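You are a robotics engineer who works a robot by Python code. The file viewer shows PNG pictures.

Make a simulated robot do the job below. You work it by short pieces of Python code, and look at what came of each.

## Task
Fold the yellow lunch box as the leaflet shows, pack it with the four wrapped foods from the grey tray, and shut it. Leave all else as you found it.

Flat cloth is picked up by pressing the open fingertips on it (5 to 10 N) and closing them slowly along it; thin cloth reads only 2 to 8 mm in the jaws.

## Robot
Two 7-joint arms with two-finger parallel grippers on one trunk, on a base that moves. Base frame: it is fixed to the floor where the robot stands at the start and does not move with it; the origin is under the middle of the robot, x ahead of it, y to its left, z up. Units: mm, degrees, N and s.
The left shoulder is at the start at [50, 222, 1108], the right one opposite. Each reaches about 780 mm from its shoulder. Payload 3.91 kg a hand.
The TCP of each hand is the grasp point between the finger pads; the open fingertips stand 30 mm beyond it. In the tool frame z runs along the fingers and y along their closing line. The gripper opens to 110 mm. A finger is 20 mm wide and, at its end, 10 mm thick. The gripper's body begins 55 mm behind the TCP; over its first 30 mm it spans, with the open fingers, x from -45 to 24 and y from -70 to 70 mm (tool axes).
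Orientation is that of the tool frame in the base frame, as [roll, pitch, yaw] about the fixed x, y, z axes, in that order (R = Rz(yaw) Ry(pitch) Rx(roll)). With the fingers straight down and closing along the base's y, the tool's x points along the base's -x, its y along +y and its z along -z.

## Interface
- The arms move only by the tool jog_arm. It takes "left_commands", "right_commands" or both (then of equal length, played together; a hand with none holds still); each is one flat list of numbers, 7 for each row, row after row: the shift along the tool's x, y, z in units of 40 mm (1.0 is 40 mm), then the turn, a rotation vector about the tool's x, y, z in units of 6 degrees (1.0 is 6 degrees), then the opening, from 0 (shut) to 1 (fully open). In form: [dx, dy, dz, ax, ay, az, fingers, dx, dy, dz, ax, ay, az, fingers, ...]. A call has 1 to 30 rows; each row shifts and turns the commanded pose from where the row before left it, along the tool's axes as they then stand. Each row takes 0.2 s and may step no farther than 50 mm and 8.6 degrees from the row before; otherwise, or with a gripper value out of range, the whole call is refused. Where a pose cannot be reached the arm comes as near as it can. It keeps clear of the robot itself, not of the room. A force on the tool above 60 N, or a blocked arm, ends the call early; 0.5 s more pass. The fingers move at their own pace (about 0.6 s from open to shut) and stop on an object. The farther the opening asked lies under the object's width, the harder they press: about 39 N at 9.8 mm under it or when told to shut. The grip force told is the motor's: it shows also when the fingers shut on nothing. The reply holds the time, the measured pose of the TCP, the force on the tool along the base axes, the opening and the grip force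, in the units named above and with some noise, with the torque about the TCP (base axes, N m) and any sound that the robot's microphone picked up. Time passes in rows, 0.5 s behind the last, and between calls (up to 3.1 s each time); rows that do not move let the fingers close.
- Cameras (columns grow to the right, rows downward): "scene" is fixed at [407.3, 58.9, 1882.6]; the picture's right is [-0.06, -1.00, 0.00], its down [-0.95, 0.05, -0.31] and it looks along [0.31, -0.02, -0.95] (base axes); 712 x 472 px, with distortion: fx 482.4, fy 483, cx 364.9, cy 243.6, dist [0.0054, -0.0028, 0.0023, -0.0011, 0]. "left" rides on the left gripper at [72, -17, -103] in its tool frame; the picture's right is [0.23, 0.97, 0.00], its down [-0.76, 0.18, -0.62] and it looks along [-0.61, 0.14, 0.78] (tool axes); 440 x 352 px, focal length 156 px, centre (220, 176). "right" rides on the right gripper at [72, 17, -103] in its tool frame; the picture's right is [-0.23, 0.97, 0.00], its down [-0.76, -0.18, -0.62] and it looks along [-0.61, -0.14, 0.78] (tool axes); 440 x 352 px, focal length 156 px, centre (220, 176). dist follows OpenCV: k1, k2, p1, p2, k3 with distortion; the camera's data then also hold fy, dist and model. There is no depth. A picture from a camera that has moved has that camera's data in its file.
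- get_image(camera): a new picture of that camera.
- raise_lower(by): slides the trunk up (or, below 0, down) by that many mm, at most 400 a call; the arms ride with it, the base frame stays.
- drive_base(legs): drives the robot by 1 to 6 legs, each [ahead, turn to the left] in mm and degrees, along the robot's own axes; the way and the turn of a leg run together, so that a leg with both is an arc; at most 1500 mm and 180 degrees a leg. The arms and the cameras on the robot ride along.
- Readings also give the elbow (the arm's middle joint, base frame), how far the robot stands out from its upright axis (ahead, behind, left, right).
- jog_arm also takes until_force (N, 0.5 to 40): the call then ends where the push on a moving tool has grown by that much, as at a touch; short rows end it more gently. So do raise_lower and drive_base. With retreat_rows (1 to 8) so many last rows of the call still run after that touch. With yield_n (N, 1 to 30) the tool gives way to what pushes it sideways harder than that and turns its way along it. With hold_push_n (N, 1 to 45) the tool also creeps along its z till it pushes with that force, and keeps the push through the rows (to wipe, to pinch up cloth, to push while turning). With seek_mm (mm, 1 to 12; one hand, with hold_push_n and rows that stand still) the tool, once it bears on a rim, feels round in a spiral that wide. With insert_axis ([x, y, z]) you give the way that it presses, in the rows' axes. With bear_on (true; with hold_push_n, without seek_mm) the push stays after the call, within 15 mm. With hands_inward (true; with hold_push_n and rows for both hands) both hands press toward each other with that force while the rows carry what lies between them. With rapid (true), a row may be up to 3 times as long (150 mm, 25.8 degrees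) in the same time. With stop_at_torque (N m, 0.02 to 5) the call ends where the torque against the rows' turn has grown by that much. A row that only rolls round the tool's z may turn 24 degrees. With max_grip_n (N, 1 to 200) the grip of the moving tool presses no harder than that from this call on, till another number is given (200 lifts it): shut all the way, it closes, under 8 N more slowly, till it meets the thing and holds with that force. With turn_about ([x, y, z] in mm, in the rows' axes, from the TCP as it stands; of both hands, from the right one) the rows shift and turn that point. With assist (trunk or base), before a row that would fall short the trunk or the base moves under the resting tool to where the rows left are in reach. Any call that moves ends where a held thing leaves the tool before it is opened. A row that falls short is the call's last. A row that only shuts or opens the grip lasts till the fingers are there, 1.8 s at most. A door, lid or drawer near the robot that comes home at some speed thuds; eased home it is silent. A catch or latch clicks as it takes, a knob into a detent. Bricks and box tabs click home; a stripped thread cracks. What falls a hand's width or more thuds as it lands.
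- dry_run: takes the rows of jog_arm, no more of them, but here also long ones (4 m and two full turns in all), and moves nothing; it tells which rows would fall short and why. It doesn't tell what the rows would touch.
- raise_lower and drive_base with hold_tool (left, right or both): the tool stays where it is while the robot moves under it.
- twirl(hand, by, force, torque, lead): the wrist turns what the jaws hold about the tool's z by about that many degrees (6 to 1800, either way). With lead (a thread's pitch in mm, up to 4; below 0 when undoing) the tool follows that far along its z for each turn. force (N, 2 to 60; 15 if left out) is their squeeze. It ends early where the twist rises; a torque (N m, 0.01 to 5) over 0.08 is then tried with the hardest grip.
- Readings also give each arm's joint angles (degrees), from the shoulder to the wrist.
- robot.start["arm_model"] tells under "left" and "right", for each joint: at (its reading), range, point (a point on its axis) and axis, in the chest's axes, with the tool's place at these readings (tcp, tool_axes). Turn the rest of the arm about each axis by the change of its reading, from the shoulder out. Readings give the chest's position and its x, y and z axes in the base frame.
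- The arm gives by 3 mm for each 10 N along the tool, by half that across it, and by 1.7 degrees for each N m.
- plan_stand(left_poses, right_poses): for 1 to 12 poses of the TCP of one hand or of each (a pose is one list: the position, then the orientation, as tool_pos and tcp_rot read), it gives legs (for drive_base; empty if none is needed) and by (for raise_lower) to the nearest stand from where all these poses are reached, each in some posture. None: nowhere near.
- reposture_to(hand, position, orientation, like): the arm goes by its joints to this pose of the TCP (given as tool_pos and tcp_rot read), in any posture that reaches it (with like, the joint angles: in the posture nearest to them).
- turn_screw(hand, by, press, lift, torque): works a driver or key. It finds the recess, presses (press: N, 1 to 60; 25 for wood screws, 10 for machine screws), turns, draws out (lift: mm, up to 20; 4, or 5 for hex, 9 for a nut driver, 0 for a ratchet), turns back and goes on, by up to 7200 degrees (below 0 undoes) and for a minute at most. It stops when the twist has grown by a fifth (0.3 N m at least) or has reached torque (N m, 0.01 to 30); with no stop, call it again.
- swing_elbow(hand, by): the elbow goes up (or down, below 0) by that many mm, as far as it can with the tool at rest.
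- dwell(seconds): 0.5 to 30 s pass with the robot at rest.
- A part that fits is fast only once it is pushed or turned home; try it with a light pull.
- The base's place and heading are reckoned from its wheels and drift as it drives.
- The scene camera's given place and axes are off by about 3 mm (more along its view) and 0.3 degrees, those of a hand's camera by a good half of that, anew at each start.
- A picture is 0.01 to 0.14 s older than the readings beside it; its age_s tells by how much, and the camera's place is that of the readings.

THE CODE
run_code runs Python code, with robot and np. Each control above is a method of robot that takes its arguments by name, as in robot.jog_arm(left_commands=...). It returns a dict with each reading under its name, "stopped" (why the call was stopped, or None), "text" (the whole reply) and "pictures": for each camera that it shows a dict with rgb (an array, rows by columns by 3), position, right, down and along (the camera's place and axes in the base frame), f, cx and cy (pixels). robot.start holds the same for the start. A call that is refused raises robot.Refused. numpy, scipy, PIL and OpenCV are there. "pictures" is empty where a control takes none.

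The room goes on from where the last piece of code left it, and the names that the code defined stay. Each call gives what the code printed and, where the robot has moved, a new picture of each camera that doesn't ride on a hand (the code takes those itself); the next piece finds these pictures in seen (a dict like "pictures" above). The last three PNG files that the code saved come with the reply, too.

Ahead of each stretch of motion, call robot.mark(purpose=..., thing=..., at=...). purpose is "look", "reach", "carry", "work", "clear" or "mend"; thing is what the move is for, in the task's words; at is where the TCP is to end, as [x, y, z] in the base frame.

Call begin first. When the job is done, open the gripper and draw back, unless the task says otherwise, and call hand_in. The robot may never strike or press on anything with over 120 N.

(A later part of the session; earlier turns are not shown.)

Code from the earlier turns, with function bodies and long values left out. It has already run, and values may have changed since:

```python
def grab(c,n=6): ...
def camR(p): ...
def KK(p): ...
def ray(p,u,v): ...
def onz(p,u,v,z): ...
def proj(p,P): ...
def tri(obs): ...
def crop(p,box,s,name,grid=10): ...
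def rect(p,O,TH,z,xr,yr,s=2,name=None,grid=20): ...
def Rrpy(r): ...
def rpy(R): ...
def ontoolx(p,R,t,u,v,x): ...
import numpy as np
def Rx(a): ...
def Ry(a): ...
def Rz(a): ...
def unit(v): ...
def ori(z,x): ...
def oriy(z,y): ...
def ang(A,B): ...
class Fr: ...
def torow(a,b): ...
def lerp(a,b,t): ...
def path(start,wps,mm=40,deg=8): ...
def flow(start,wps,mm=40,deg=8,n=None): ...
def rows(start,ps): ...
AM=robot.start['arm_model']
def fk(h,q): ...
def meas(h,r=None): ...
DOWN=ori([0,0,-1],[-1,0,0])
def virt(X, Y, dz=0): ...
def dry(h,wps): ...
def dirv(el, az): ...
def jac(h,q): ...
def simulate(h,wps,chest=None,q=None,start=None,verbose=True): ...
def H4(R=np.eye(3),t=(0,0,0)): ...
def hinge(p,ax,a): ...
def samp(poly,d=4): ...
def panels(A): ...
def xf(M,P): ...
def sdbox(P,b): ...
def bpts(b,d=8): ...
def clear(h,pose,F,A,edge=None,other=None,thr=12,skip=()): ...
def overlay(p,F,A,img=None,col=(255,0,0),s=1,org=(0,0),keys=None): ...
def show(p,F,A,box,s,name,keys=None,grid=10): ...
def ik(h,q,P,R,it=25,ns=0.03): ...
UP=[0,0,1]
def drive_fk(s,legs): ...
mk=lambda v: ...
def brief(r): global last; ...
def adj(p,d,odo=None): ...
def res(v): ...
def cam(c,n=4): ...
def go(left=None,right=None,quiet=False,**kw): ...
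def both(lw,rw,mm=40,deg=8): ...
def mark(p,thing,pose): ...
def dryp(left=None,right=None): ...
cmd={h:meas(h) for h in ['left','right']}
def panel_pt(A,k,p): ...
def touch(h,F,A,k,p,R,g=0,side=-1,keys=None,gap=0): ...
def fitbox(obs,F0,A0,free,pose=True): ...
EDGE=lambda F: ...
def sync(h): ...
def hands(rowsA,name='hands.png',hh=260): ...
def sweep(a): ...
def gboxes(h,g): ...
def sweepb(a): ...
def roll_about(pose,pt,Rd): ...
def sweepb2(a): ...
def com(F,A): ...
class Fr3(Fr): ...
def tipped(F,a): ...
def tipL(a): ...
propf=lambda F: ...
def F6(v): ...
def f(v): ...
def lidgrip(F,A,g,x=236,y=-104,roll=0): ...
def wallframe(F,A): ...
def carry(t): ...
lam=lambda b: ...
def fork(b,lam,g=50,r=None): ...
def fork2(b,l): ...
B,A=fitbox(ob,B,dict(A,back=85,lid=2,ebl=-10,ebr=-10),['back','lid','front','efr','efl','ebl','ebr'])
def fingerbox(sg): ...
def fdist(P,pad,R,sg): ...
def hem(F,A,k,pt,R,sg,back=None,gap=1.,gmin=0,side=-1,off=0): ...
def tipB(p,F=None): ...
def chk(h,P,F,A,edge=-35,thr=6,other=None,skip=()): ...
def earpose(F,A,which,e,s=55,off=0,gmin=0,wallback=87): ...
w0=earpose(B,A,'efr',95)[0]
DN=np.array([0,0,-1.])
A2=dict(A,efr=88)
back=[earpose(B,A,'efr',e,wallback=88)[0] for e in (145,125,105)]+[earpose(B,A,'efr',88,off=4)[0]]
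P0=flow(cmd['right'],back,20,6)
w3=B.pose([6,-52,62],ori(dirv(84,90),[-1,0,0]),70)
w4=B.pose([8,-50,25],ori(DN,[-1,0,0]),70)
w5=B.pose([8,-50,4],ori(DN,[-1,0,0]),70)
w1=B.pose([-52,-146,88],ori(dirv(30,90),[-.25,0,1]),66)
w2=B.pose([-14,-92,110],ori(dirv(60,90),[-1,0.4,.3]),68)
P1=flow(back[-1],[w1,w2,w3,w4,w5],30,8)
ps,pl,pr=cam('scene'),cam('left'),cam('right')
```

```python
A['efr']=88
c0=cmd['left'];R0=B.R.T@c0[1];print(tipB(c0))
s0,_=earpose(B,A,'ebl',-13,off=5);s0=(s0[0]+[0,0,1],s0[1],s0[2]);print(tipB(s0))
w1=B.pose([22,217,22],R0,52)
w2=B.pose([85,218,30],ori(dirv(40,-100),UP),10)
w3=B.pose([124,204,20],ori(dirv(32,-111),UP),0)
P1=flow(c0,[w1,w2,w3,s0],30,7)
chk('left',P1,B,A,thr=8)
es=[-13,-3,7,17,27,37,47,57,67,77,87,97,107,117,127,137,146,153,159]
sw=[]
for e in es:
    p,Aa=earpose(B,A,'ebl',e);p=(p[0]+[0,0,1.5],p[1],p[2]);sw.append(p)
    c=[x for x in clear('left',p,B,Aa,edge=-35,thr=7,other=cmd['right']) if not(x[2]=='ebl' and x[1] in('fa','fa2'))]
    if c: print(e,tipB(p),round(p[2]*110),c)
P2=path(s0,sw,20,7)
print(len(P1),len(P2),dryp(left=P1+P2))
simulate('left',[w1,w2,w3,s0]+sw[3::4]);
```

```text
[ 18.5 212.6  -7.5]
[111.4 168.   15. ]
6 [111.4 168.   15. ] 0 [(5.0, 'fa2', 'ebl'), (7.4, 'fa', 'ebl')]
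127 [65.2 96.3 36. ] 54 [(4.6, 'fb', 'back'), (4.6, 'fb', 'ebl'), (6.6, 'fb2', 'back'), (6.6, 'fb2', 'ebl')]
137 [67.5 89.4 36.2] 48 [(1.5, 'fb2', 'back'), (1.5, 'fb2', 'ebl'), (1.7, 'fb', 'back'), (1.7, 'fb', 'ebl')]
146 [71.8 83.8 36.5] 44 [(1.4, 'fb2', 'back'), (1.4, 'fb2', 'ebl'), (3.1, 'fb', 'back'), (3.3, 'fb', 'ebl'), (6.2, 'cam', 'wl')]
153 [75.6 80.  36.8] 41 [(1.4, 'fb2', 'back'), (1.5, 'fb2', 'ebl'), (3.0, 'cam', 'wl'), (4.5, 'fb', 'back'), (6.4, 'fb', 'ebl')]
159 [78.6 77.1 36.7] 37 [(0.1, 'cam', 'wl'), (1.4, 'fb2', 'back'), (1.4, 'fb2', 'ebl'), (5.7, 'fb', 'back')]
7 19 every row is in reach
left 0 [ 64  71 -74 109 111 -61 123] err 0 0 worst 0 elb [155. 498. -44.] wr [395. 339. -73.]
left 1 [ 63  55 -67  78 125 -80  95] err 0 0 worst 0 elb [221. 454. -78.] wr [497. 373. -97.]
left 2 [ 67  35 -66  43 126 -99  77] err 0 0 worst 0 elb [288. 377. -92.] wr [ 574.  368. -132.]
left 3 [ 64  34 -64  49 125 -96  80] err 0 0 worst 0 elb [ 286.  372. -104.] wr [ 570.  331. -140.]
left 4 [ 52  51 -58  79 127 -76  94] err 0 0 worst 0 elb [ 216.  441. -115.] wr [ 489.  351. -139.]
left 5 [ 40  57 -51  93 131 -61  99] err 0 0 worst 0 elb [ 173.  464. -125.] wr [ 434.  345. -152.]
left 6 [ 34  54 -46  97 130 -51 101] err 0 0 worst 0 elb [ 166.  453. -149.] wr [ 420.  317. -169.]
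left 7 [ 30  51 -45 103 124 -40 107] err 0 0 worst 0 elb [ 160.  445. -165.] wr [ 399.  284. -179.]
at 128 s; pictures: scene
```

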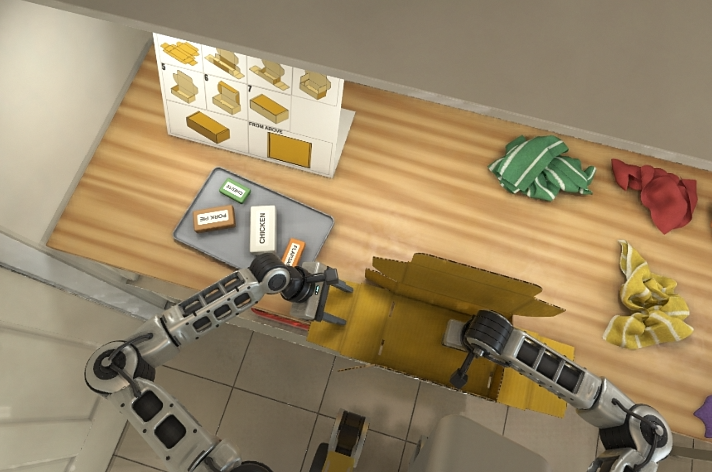

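```python
mark('reach','left back ear of the lunch box',s0)
r=go(left=P1)
ps,pl,pr=cam('scene'),cam('left'),cam('right')
show(ps,B,A,(260,200,580,420),4,'s.png',grid=20)
hands([(pl,pr,B,A)])
```

```text
t 130.3 stopped None
  left tip [112.7 169.7  14.4] err [ 1.1  1.6 -0.5] 0.5 F [ 0.5 -0.4  0.1] T [-0.04  0.01  0.01] open 0.2 30.3 q [ 67  34 -71  50 130 -94  78]
  right tip [  8.4 -50.2  -0.4] err [ 0.2  0.1 -0.1] 0.4 F [-5.3 -3.7 21.2] T [ 0.01  0.16 -0.02] open 69.8 0.1 q [  71   27  -77  106 -105   98 -104]
  >> left joints allow a turn about the tool's z of: [250.0, -100.0]
at 130 s; pictures: scene, s.png, hands.png
```

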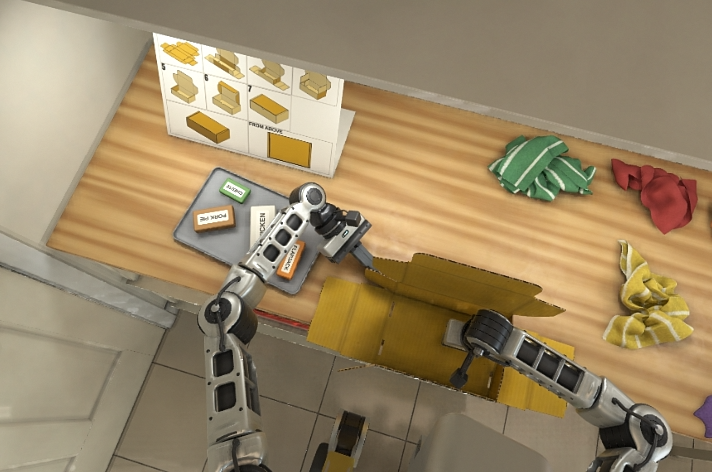

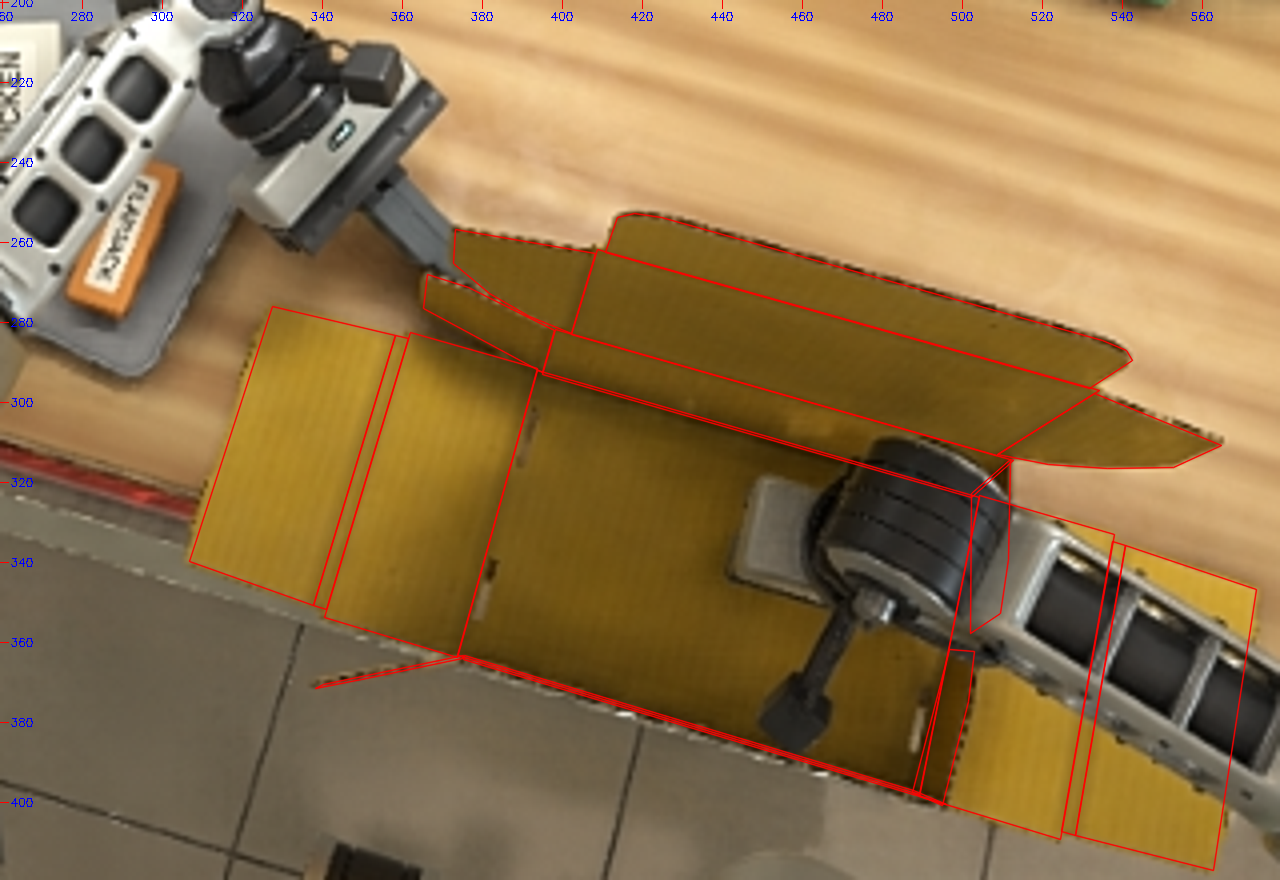

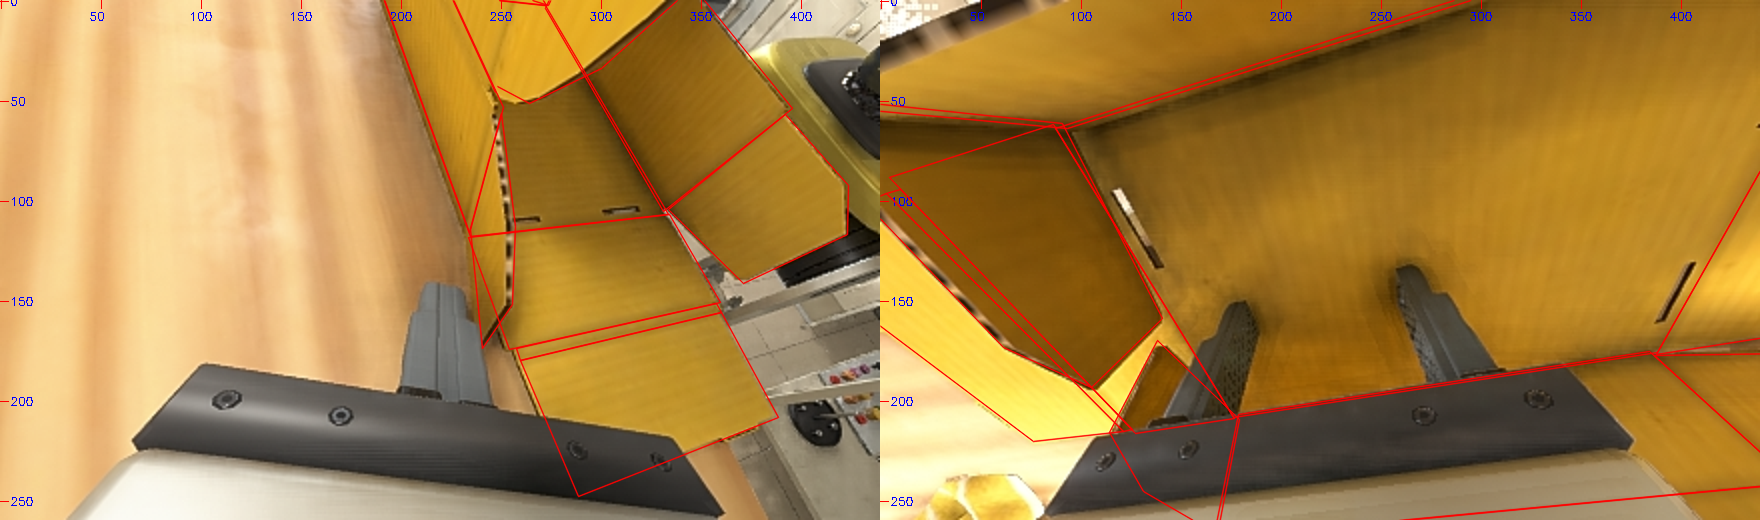

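```python
def earpose(F,A,which,e,s=55,off=0,gmin=0,wallback=87,dz=1.5):
    sd=1 if which[2]=='l' else -1;fb=which[1]=='b';wall='back' if fb else 'front';sx=1 if fb else -1
    az=np.interp(e,[-25,-11,5,60,120,159],[122,112,102,88,79,69] if fb else [69,73,78,88,95,98])
    el=np.interp(e,[-25,10,100,156],[31,31,16,13] if fb else [23,31,18,18]);r=np.interp(e,[15,100,156],[18,31,35] if fb else [18,30,30])+dz
    R=ori(dirv(el,-sd*az),UP);sg=-int(np.sign(R[0,1]))*sx
    Aa=dict(A);Aa[which]=e;Aa[wall]=np.interp(e,[0,90,130],[A[wall],A[wall],wallback])
    p=hem(F,Aa,which,(sx*(79+r),sd*(119.5+s)),R,sg,None,off=off)
    pad=F.l(p[0]+30*p[1][:,2]);c=panel_pt(dict(Aa,**{wall:wallback}),wall,(sx*(79+r+12),sd*119.5,-2.5));c2=c+[0,-sd*55,0]
    g=max(gmin,(-sg*((c-pad)@R[:,1])+1.5)*np.interp(e,[30,80],[0,1]),(-sg*((c2-pad)@R[:,1])+1.5) if e>100 else 0)
    g+=np.interp(e,[50,85,105,120,135],[0,13,13,6,0])
    return F.pose(pad-R[:,1]*sg*g/2,R,g),Aa
sw=[earpose(B,A,'ebl',e)[0] for e in es];Aa=earpose(B,A,'ebl',159)[1]
print(clear('left',sw[-1],B,Aa,thr=6))
P2=path(cmd['left'],sw,20,7)
mark('work','left back ear of the lunch box',P2[-1])
r=go(left=P2+[P2[-1]]*5)
ps,pl,pr=cam('scene'),cam('left'),cam('right')
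show(ps,B,Aa,(260,200,580,420),4,'s.png',grid=20)
hands([(pl,pr,B,Aa)])
# next: to the left front ear
A2=dict(A,ebl=85)
back=[earpose(B,A,'ebl',e)[0] for e in (137,116,95)]
sf,_=earpose(B,A,'efl',-27.5,off=6);print(tipB(sf))
w1=B.pose([30,168,40],ori(dirv(19,-84),UP),40)
w2=B.pose([-75,210,32],ori(dirv(23,-76),UP),4)
w3=B.pose([-138,204,20],ori(dirv(23,-70),UP),0)
P0=flow(cmd['left'],back,18,5);P1=flow(back[-1],[w1,w2,w3,sf],30,7)
chk('left',P1,B,A2,thr=8)
print(dryp(left=P0+P1))
```

```text
[(0.2, 'fa', 'ebl'), (1.5, 'fb2', 'back'), (1.5, 'fb2', 'ebl'), (2.6, 'cam', 'wl'), (5.4, 'fb', 'back')]
t 135.3 stopped None
  left tip [81.1 79.4 34.9] err [ 1.5  0.9 -1.7] 0.3 F [-0.6 -0.3  0.4] T [-0.04  0.01 -0.01] open 39.1 0.2 q [ 42  56 -66 105 138 -22  99]
  right tip [  8.6 -50.2  -0.4] err [ 0.4  0.1 -0.1] 0.3 F [-4.5 -4.6 22.3] T [-0.04  0.14 -0.02] open 69.8 0.0 q [  71   27  -77  106 -105   98 -104]
  >> left joints allow a turn about the tool's z of: [290.0, -90.0]
[-129.   157.    13.8]
8 [-134.4  185.    17.5] 0 [(7.3, 'fb', 'efl')]
9 [-129.   157.    13.8] 0 [(6.1, 'fb2', 'efl')]
every row is in reach
at 135 s; pictures: scene, s.png, hands.png
```

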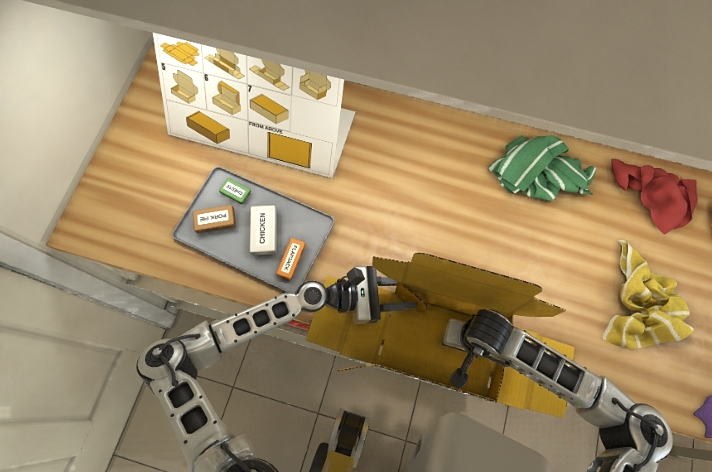

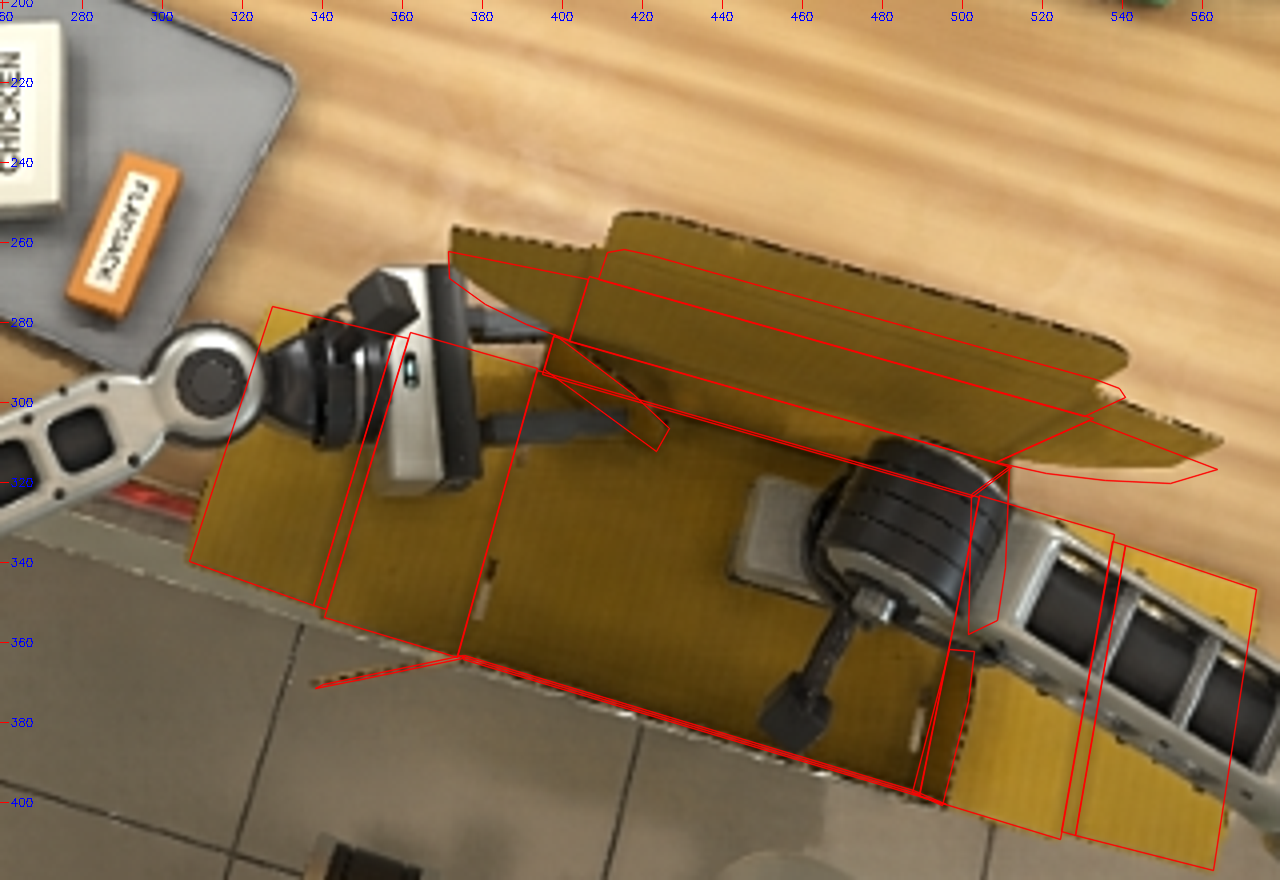

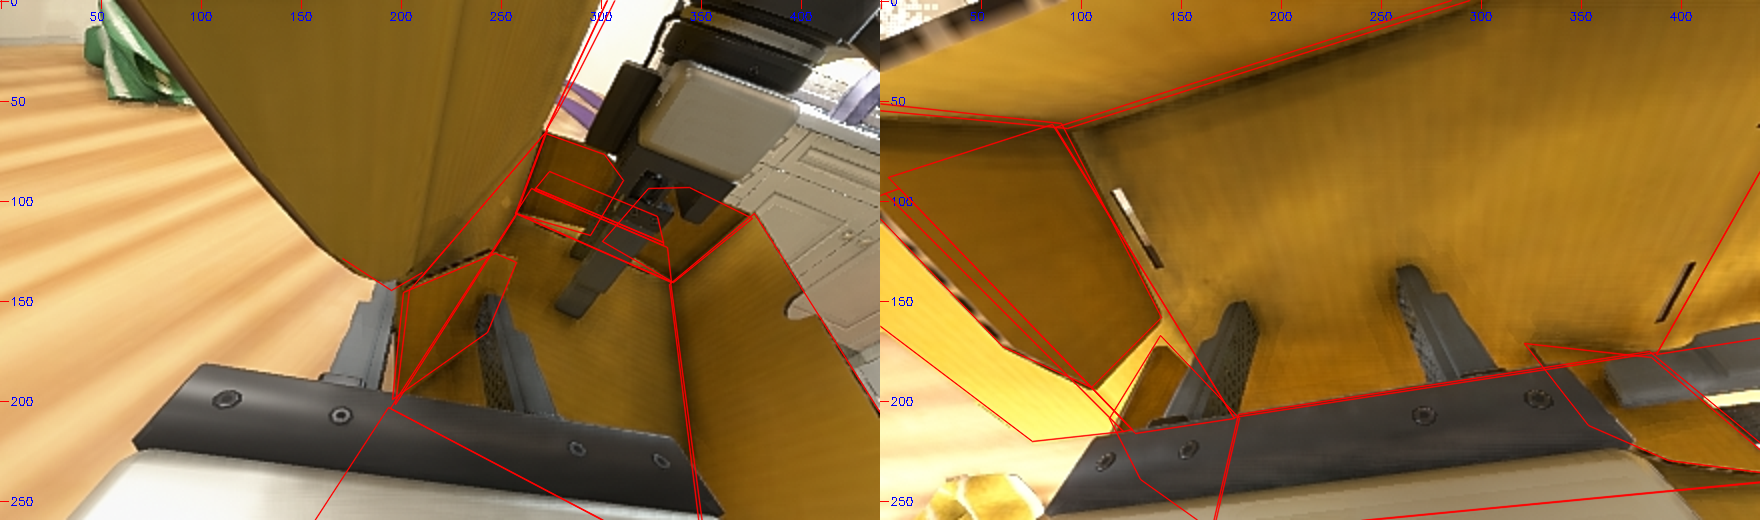

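```python
mark('reach','left front ear of the lunch box',sf)
r=go(left=P0+P1)
ps,pl,pr=cam('scene'),cam('left'),cam('right')
show(ps,B,A2,(260,230,580,450),4,'s.png',grid=20)
hands([(pl,pr,B,A2)])
es=[-27,-16,-5,6,16,26,36,46,56,66,76,86,96,106,116,126,136,145,153,159,164]
sw=[]
for e in es:
    p,Aa=earpose(B,A2,'efl',e,wallback=89,dz=2);sw.append(p)
    c=[x for x in clear('left',p,B,Aa,edge=-35,thr=7,other=cmd['right']) if not(x[2]=='efl' and x[1] in('fb','fb2'))]
    if c: print(e,tipB(p),round(p[2]*110),c)
P=path(cmd['left'],sw,20,7)
print(len(P),dryp(left=P))
```

```text
t 139.6 stopped None
  left tip [-128.3  157.5   14.6] err [0.7 0.5 0.9] 0.2 F [-0.6 -0.2  0.6] T [ 0.01 -0.02 -0.02] open 0.3 30.7 q [  81   96 -131  140  165  -14   58]
  right tip [  8.6 -50.   -0.4] err [ 0.4  0.3 -0.1] 0.4 F [-5.  -3.3 19.4] T [-0.04  0.11  0.01] open 69.8 0.0 q [  71   27  -77  106 -105   99 -104]
  >> left joints allow a turn about the tool's z of: [240.0, -110.0]
126 [-62.7  94.1  32.2] 52 [(5.0, 'fa', 'efl'), (5.0, 'fa', 'front'), (5.0, 'fa2', 'efl'), (5.0, 'fa2', 'front')]
136 [-64.2  86.3  31.7] 44 [(1.8, 'fa2', 'efl'), (1.8, 'fa2', 'front'), (2.4, 'fa', 'front'), (2.7, 'fa', 'efl')]
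145 [-67.6  80.5  31.6] 40 [(1.8, 'fa2', 'efl'), (1.8, 'fa2', 'front'), (3.1, 'fa', 'front'), (6.7, 'fa', 'efl')]
153 [-71.   76.1  31.5] 35 [(1.8, 'fa2', 'efl'), (1.8, 'fa2', 'front'), (3.9, 'fa', 'front')]
159 [-74.1  72.8  31.4] 30 [(1.7, 'fa2', 'efl'), (1.8, 'fa2', 'front'), (4.4, 'fa', 'front')]
164 [-76.5  70.6  31.4] 26 [(1.7, 'fa2', 'efl'), (1.7, 'fa2', 'front'), (4.8, 'fa', 'front')]
21 every row is in reach
at 140 s; pictures: scene, s.png, hands.png
```

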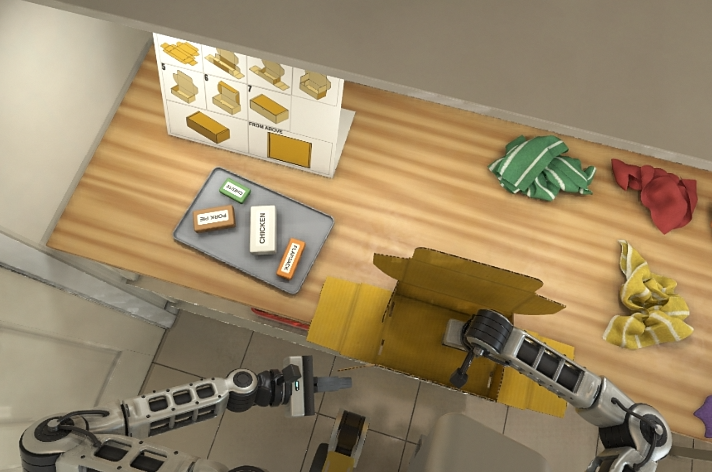

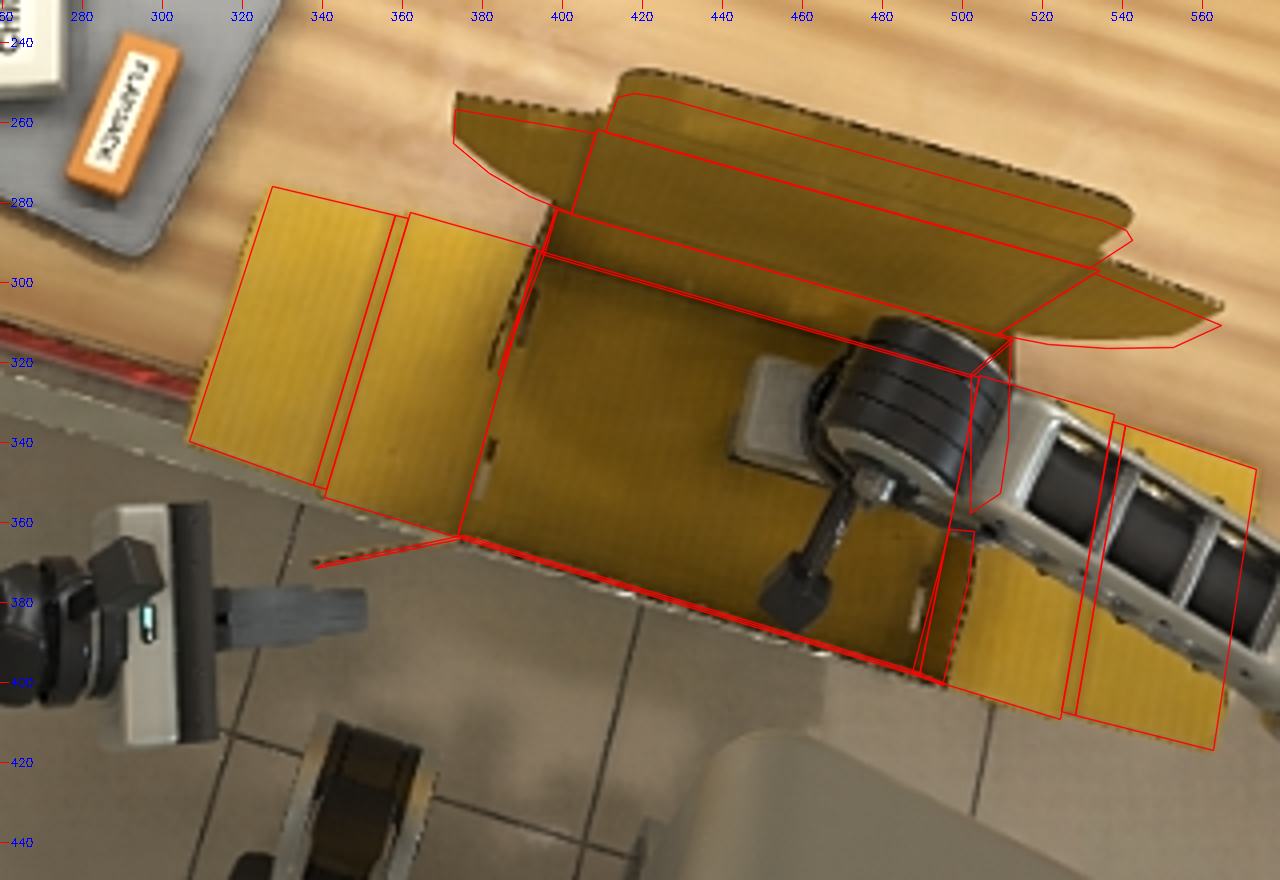

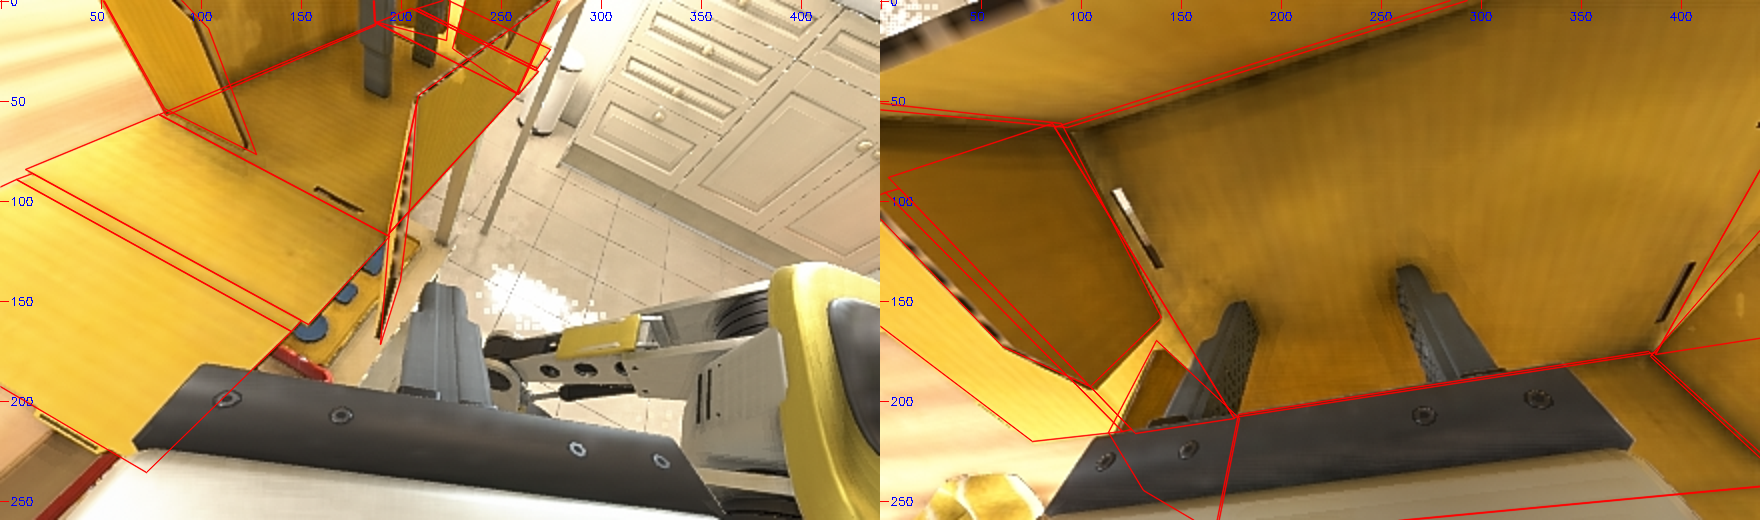

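```python
A.update(ebl=82,back=82)
mark('work','left front ear of the lunch box',P[-1])
r=go(left=P+[P[-1]]*5)
Aa=dict(A,efl=164,front=88)
ps,pl,pr=cam('scene'),cam('left'),cam('right')
show(ps,B,Aa,(260,230,580,450),4,'s.png',grid=20)
hands([(pl,pr,B,Aa)])
```

```text
t 145.1 stopped None
  left tip [-75.3  70.8  30.2] err [ 1.2  0.1 -0.9] 0.5 F [-0.3 -0.3  0.1] T [ 0.01 -0.03  0.07] open 26.0 1.0 q [ 63  64 -94 118 149 -37  83]
  right tip [  9.8 -48.1   0. ] err [1.5 2.3 0.3] 0.3 F [-2.8 -3.6 19.6] T [-0.06  0.1   0.  ] open 69.9 0.1 q [  71   27  -77  106 -106   98 -104]
  >> left joints allow a turn about the tool's z of: [280.0, -100.0]
at 145 s; pictures: scene, s.png, hands.png
```

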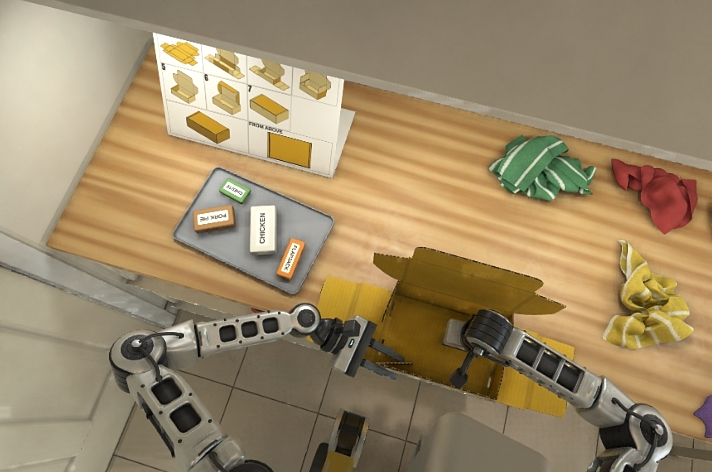

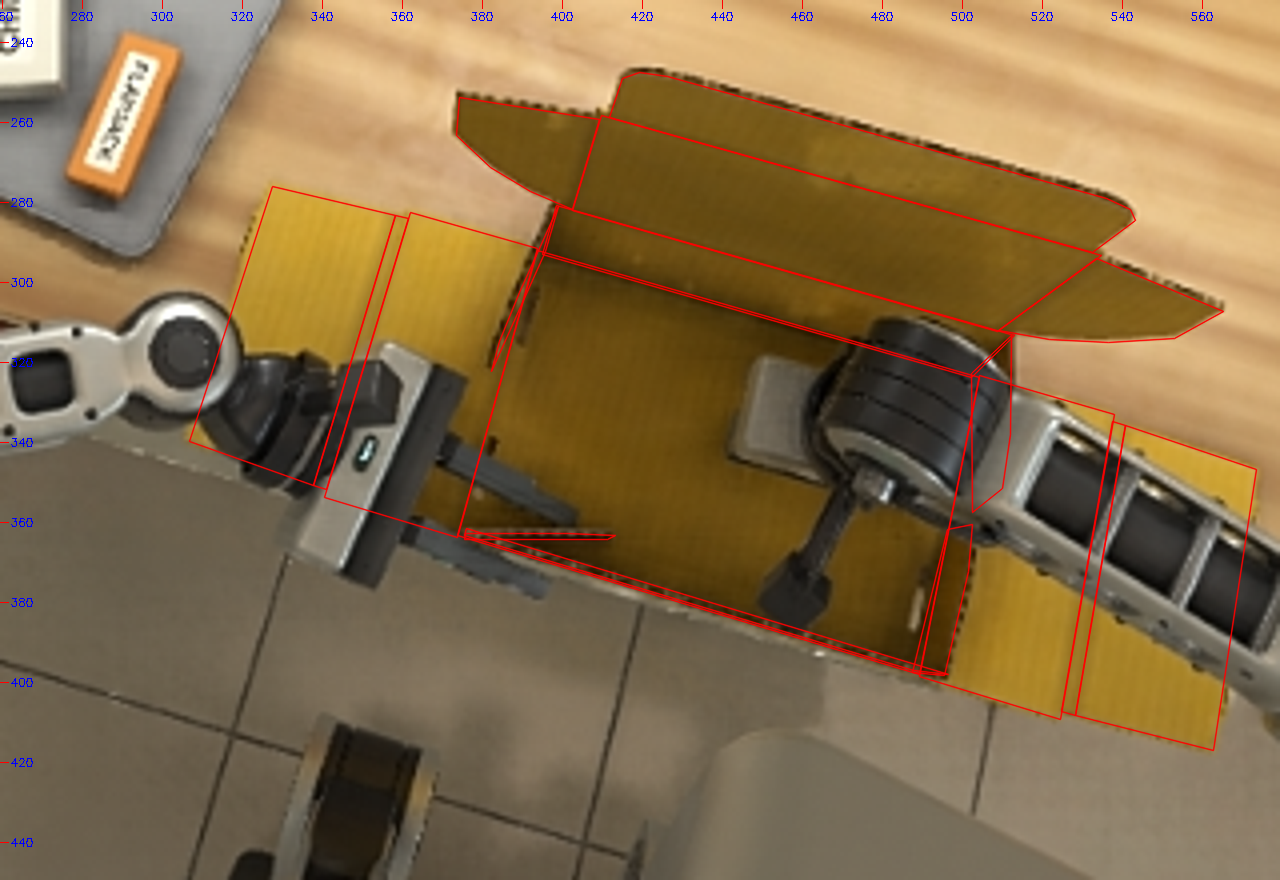

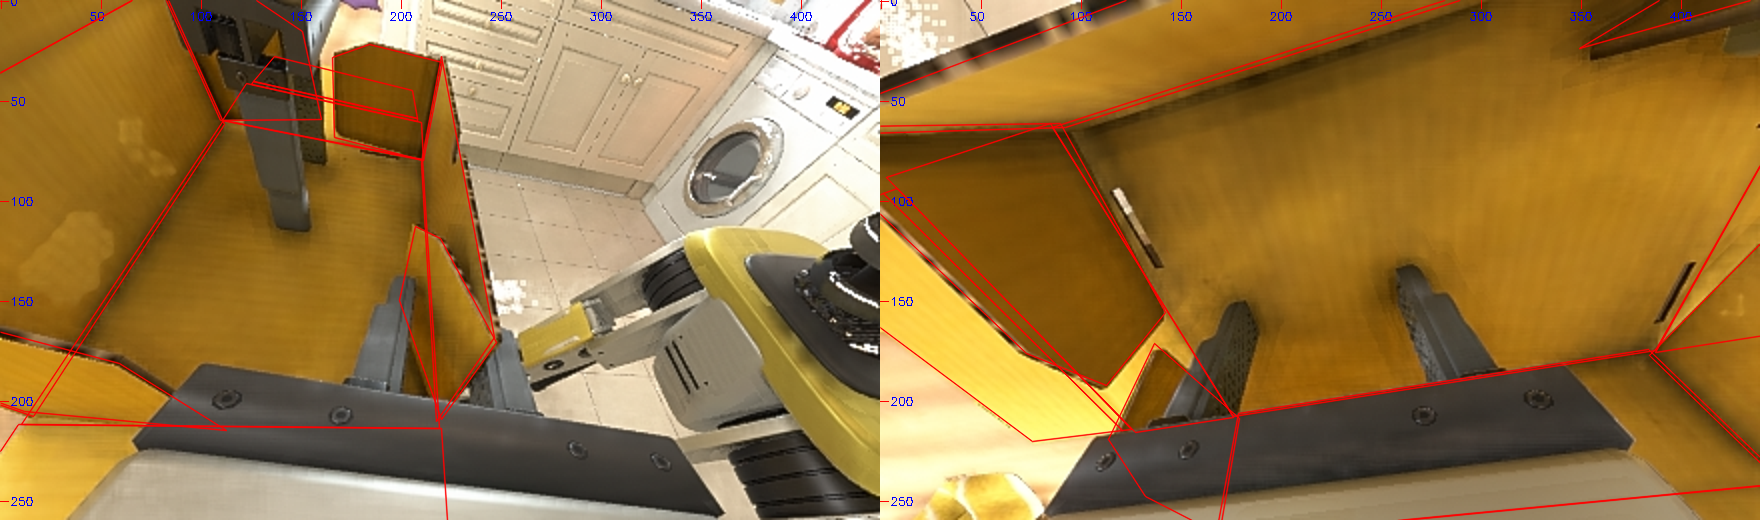

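```python
def sideA(A,sd,t,wall=90,split=.5):
    n='l' if sd>0 else 'r';Aa=dict(A);w=min(t,wall);Aa['s'+n]=w;u=t-w
    Aa['r'+n]=min(u*split,92);Aa['i'+n]=u-Aa['r'+n];return Aa
def sidepose(F,A,sd,t,off=0,s=52,wall=90,split=.5,X0=-56,X1=0,gap=.5):
    n='l' if sd>0 else 'r';Aa=sideA(A,sd,t,wall,split)
    el=np.interp(t,[0,30,60,90,135,180,225,255],[0,22,42,57,70,76,84,90]);az=np.interp(t,[0,25,80],[65,67,90]);X=np.interp(t,[28,85],[X0,X1])
    R=ori(dirv(el,-sd*az),[-1,0,0]);sg=-sd
    p=hem(F,Aa,'i'+n,(X,sd*(203+s)),R,sg,None,off=off)
    pad=F.l(p[0]+30*p[1][:,2])
    c=[panel_pt(Aa,'s'+n,(X,sd*y,-2.5)) for y in (196,170,140)];c=[x for i,x in enumerate(c) if i==0 or (x-pad)@R[:,2]<0]
    g=max(0,max(-sg*((x-pad)@R[:,1]) for x in c)+gap)*np.interp(t,[100,150],[0,1])+np.interp(t,[110,150,175,195],[0,10,8,0])
    return F.pose(pad-R[:,1]*sg*g/2,R,g),Aa
A2=dict(A,efl=88,front=85)
for t in [0,10,20,30,45,60,75,90,105,120,135,150,165,180,195,210,225,240,255,265]:
    p,Aa=sidepose(B,A2,1,t)
    c=[x for x in clear('left',p,B,Aa,edge=-35,thr=10,other=cmd['right']) if not(x[2]=='il' and x[1]=='fb')]
    print(t,tipB(p),round(p[2]*110),c[:5])
```

```text
0 [-56. 255. -11.] 0 [(3.7, 'fb2', 'il'), (9.0, 'fa', 'il')]
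10 [-56.  254.6  12. ] 0 [(4.0, 'fb2', 'il'), (8.9, 'fa', 'il')]
20 [-56.  250.2  34.7] 0 [(4.4, 'fb2', 'il'), (8.8, 'fa', 'il')]
30 [-54.  242.1  55.7] 0 [(4.7, 'fb2', 'il'), (9.2, 'fa', 'il')]
45 [-39.3 222.7  84.7] 0 [(7.6, 'fb2', 'il'), (8.7, 'fa', 'il')]
60 [-24.6 196.4 107.5] 0 [(8.3, 'fa', 'il')]
75 [ -9.8 165.4 122.3] 0 [(8.4, 'fa', 'il')]
90 [  0.  130.8 128.5] 0 [(7.3, 'fa', 'il')]
105 [  0.  118.  127.2] 3 [(9.2, 'fa', 'il')]
120 [ -0.  111.1 119.7] 19 []
135 [  0.  108.3 108.6] 40 []
150 [  0.  109.5  94.2] 63 []
165 [  0.  103.7  81.5] 64 []
180 [ 0.  99.7 70.1] 60 [(3.0, 'fa', 'ebl'), (5.0, 'fa', 'sl'), (6.9, 'fa', 'efl'), (7.0, 'fa', 'rl')]
195 [ 0.  96.2 59.3] 51 [(-1.6, 'fa', 'sl'), (-1.3, 'fa', 'efl'), (1.0, 'fa', 'rl'), (1.6, 'fa', 'ebl'), (7.3, 'fa', 'il')]
210 [-0.  99.7 48. ] 51 [(0.4, 'fa', 'ebl'), (1.1, 'fa', 'sl'), (1.8, 'fa', 'efl'), (4.9, 'fa', 'rl'), (5.0, 'fa2', 'rl')]
225 [  0.  102.7  38. ] 43 [(-0.8, 'fa', 'ebl'), (0.3, 'fa', 'sl'), (0.9, 'fa', 'efl'), (1.5, 'fa2', 'ebl'), (2.9, 'fa2', 'sl')]
240 [ -0.  107.5  29.9] 33 [(-1.5, 'fa', 'ebl'), (0.2, 'fa', 'sl'), (0.6, 'fa2', 'ebl'), (1.1, 'fa', 'efl'), (1.7, 'fa2', 'sl')]
255 [  0.  113.6  24. ] 23 [(-2.2, 'fa', 'ebl'), (0.1, 'fa2', 'ebl'), (1.0, 'fa', 'sl'), (1.0, 'fa2', 'rl'), (1.0, 'fa2', 'sl')]
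265 [  0.  117.7  21. ] 15 [(-2.5, 'fa', 'ebl'), (-0.5, 'fa2', 'ebl'), (1.0, 'fa', 'sl'), (1.0, 'fa2', 'rl'), (1.0, 'fa2', 'sl')]
at 145 s; pictures: none, as the robot has not moved
```

```python
def sideA(A,sd,t,wall=90,split=.5):
    n='l' if sd>0 else 'r';Aa=dict(A);w=min(t,wall);Aa['s'+n]=w;u=t-w
    Aa['r'+n]=min(u*split,92);Aa['i'+n]=u-Aa['r'+n]
    if t>80: Aa['eb'+n]=Aa['ef'+n]=90
    return Aa
def sidepose(F,A,sd,t,off=0,s=52,wall=90,split=.5,X0=-56,X1=0,gap=.5):
    n='l' if sd>0 else 'r';Aa=sideA(A,sd,t,wall,split)
    el=np.interp(t,[0,30,60,90,135,180,225,255],[0,22,42,57,70,76,84,90]);az=np.interp(t,[0,25,80],[65,67,90]);X=np.interp(t,[28,85],[X0,X1])
    R=ori(dirv(el,-sd*az),[-1,0,0]);sg=-sd
    p=hem(F,Aa,'i'+n,(X,sd*(203+s)),R,sg,None,off=off)
    pad=F.l(p[0]+30*p[1][:,2])
    c=np.array([panel_pt(Aa,'s'+n,(X,sd*y,-2.3)) for y in np.arange(197,125,-2.)]);y=(c-pad)@R
    m=y[:,2]<1.;m[0]=True
    g=max(0,(-sg*y[m,1]).max()+gap)*np.interp(t,[100,150],[0,1])+np.interp(t,[110,150,175,195],[0,10,8,0])
    return F.pose(pad-R[:,1]*sg*g/2,R,g),Aa
for t in [150,165,180,195,210,225,240,255,265]:
    p,Aa=sidepose(B,A2,1,t)
    c=[x for x in clear('left',p,B,Aa,edge=-35,thr=4,other=cmd['right']) if not(x[2]=='il' and x[1]=='fb')]
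    print(t,tipB(p),round(p[2]*110),c[:5])
back=[earpose(B,A,'efl',e,wallback=88)[0] for e in (145,125,105)]+[earpose(B,A,'efl',88,off=4)[0]]
P0=flow(cmd['left'],back,20,6)
u0,_=sidepose(B,A2,1,0,off=4)
w1=B.pose([-82,180,36],ori(dirv(16,-80),[-.6,0,1]),36)
w2=B.pose([-104,232,18],ori(dirv(8,-70),[-1,0,.45]),4)
w3=B.pose([-102,252,-15],ori(dirv(0,-65),[-1,0,0]),0)
P1=flow(back[-1],[w1,w2,w3,u0],28,8)
chk('left',P1,B,A2,thr=12)
P2=path(u0,[sidepose(B,A2,1,t)[0] for t in range(0,91,9)],28,8)
print(len(P0),len(P1),len(P2),dryp(left=P0+P1));
print(dryp(left=[back[-1],w1,w2,w3,u0]+P2))
```

```text
150 [ -0.  109.3  94.3] 63 []
165 [  0.  103.4  81.5] 63 []
180 [ -0.  100.6  69.8] 62 []
195 [-0.  97.9 58.9] 55 [(1.2, 'fa', 'sl')]
210 [ 0.  99.6 48. ] 51 [(1.1, 'fa', 'sl')]
225 [  0.  103.1  38. ] 44 [(1.2, 'fa', 'sl'), (3.8, 'fa2', 'sl')]
240 [  0.  107.8  29.9] 34 [(0.9, 'fa', 'sl'), (2.4, 'fa2', 'sl'), (3.0, 'fa2', 'rl')]
255 [  0.  113.5  24. ] 23 [(0.8, 'fa', 'sl'), (0.8, 'fa2', 'rl'), (0.8, 'fa2', 'sl')]
265 [ -0.  117.6  21. ] 14 [(0.8, 'fa', 'sl'), (0.8, 'fa2', 'rl'), (0.8, 'fa2', 'sl'), (2.5, 'fb2', 'il')]
11 [-83.8 253.2 -15.8] 0 [(5.2, 'fb', 'il')]
12 [-56. 255. -17.] 0 [(4.1, 'fb2', 'il'), (6.0, 'fb', 'il')]
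4 13 11 every row is in reach
every row is in reach
at 145 s; pictures: scene
```

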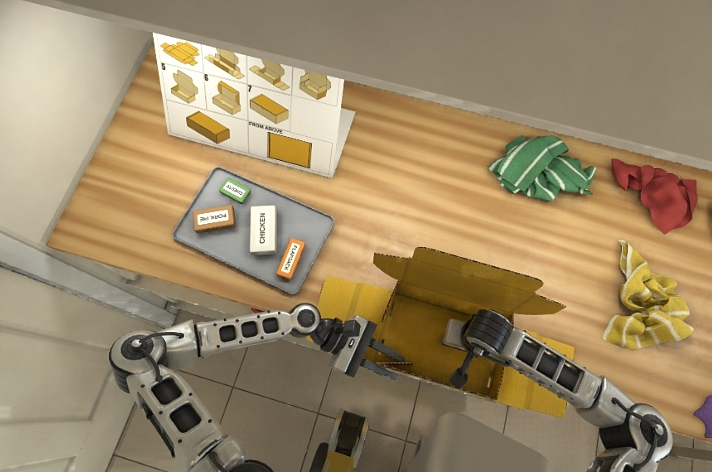

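```python
mark('reach','left side flap of the lunch box',u0)
r=go(left=P0+P1[:-1])
ps,pl,pr=cam('scene'),cam('left'),cam('right')
show(ps,B,A2,(260,230,580,450),4,'s.png',grid=20)
hands([(pl,pr,B,A2)])
```

```text
t 151.0 stopped None
  left tip [-82.8 254.3 -14.7] err [1.  1.1 1.2] 0.4 F [ 0.7 -0.3  0.5] T [-0.02 -0.02 -0.04] open 0.2 29.7 q [-33  30  20 105 129 -74 -10]
  right tip [  9.9 -48.1   0. ] err [1.6 2.3 0.3] 0.3 F [-4.3 -1.  21.1] T [-0.02  0.13 -0.03] open 69.9 0.0 q [  71   27  -77  106 -106   98 -104]
  >> left joints allow a turn about the tool's z of: [170.0, -210.0]
at 151 s; pictures: scene, s.png, hands.png
```

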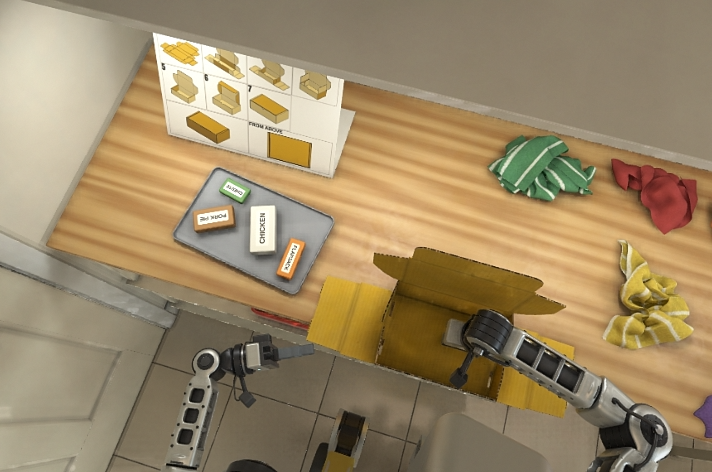

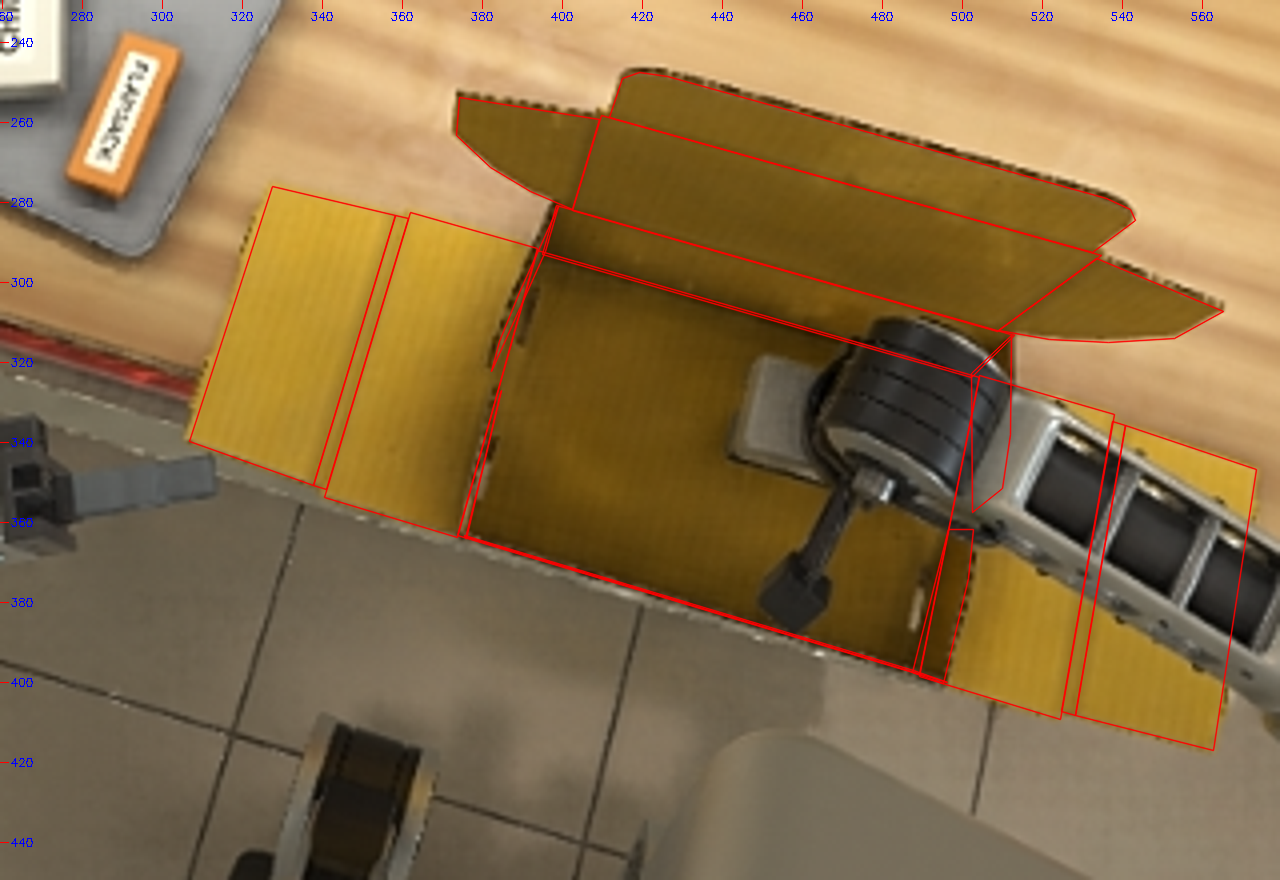

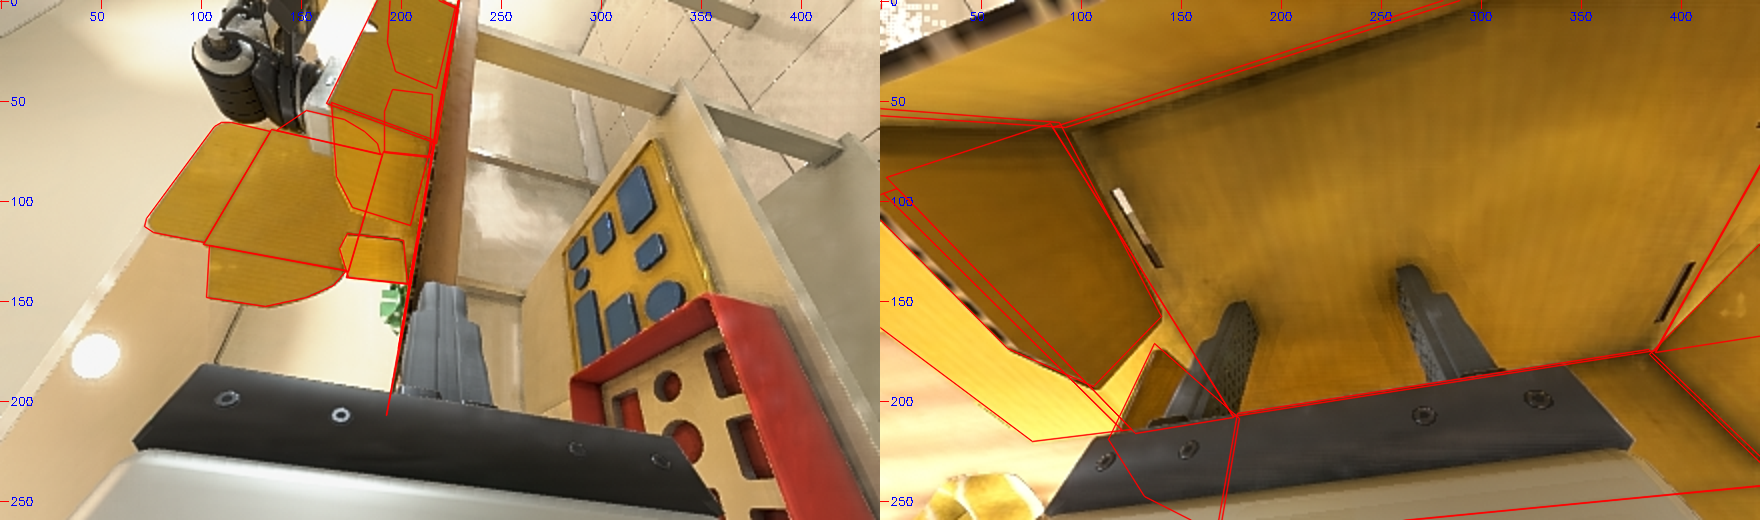

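```python
A.update(efl=88,front=85)
u0,_=sidepose(B,A,1,0,off=2.5)
endp,_=sidepose(B,A,1,90)
mark('work','left side wall of the lunch box',endp)
P=path(cmd['left'],[u0]+[sidepose(B,A,1,t)[0] for t in range(5,51,9)],28,8)
r=go(left=P)
Aa=sideA(A,1,50)
ps,pl,pr=cam('scene'),cam('left'),cam('right')
show(ps,B,Aa,(260,230,580,450),4,'s.png',grid=20)
hands([(pl,pr,B,Aa)])
```

```text
t 152.9 stopped None
  left tip [-36.3 216.3  91.7] err [-2.   1.4 -1. ] 0.6 F [-0.9  0.8 -0.7] T [-0.01 -0.01 -0.04] open 0.2 29.9 q [-11  76   8 126 118 -58  29]
  right tip [  9.9 -48.1   0. ] err [1.6 2.3 0.3] 0.3 F [-2.5 -0.6 19.5] T [-0.02  0.07 -0.02] open 69.9 0.0 q [  71   27  -77  106 -105   98 -104]
  >> left joints allow a turn about the tool's z of: [210.0, -150.0]
at 153 s; pictures: scene, s.png, hands.png
```

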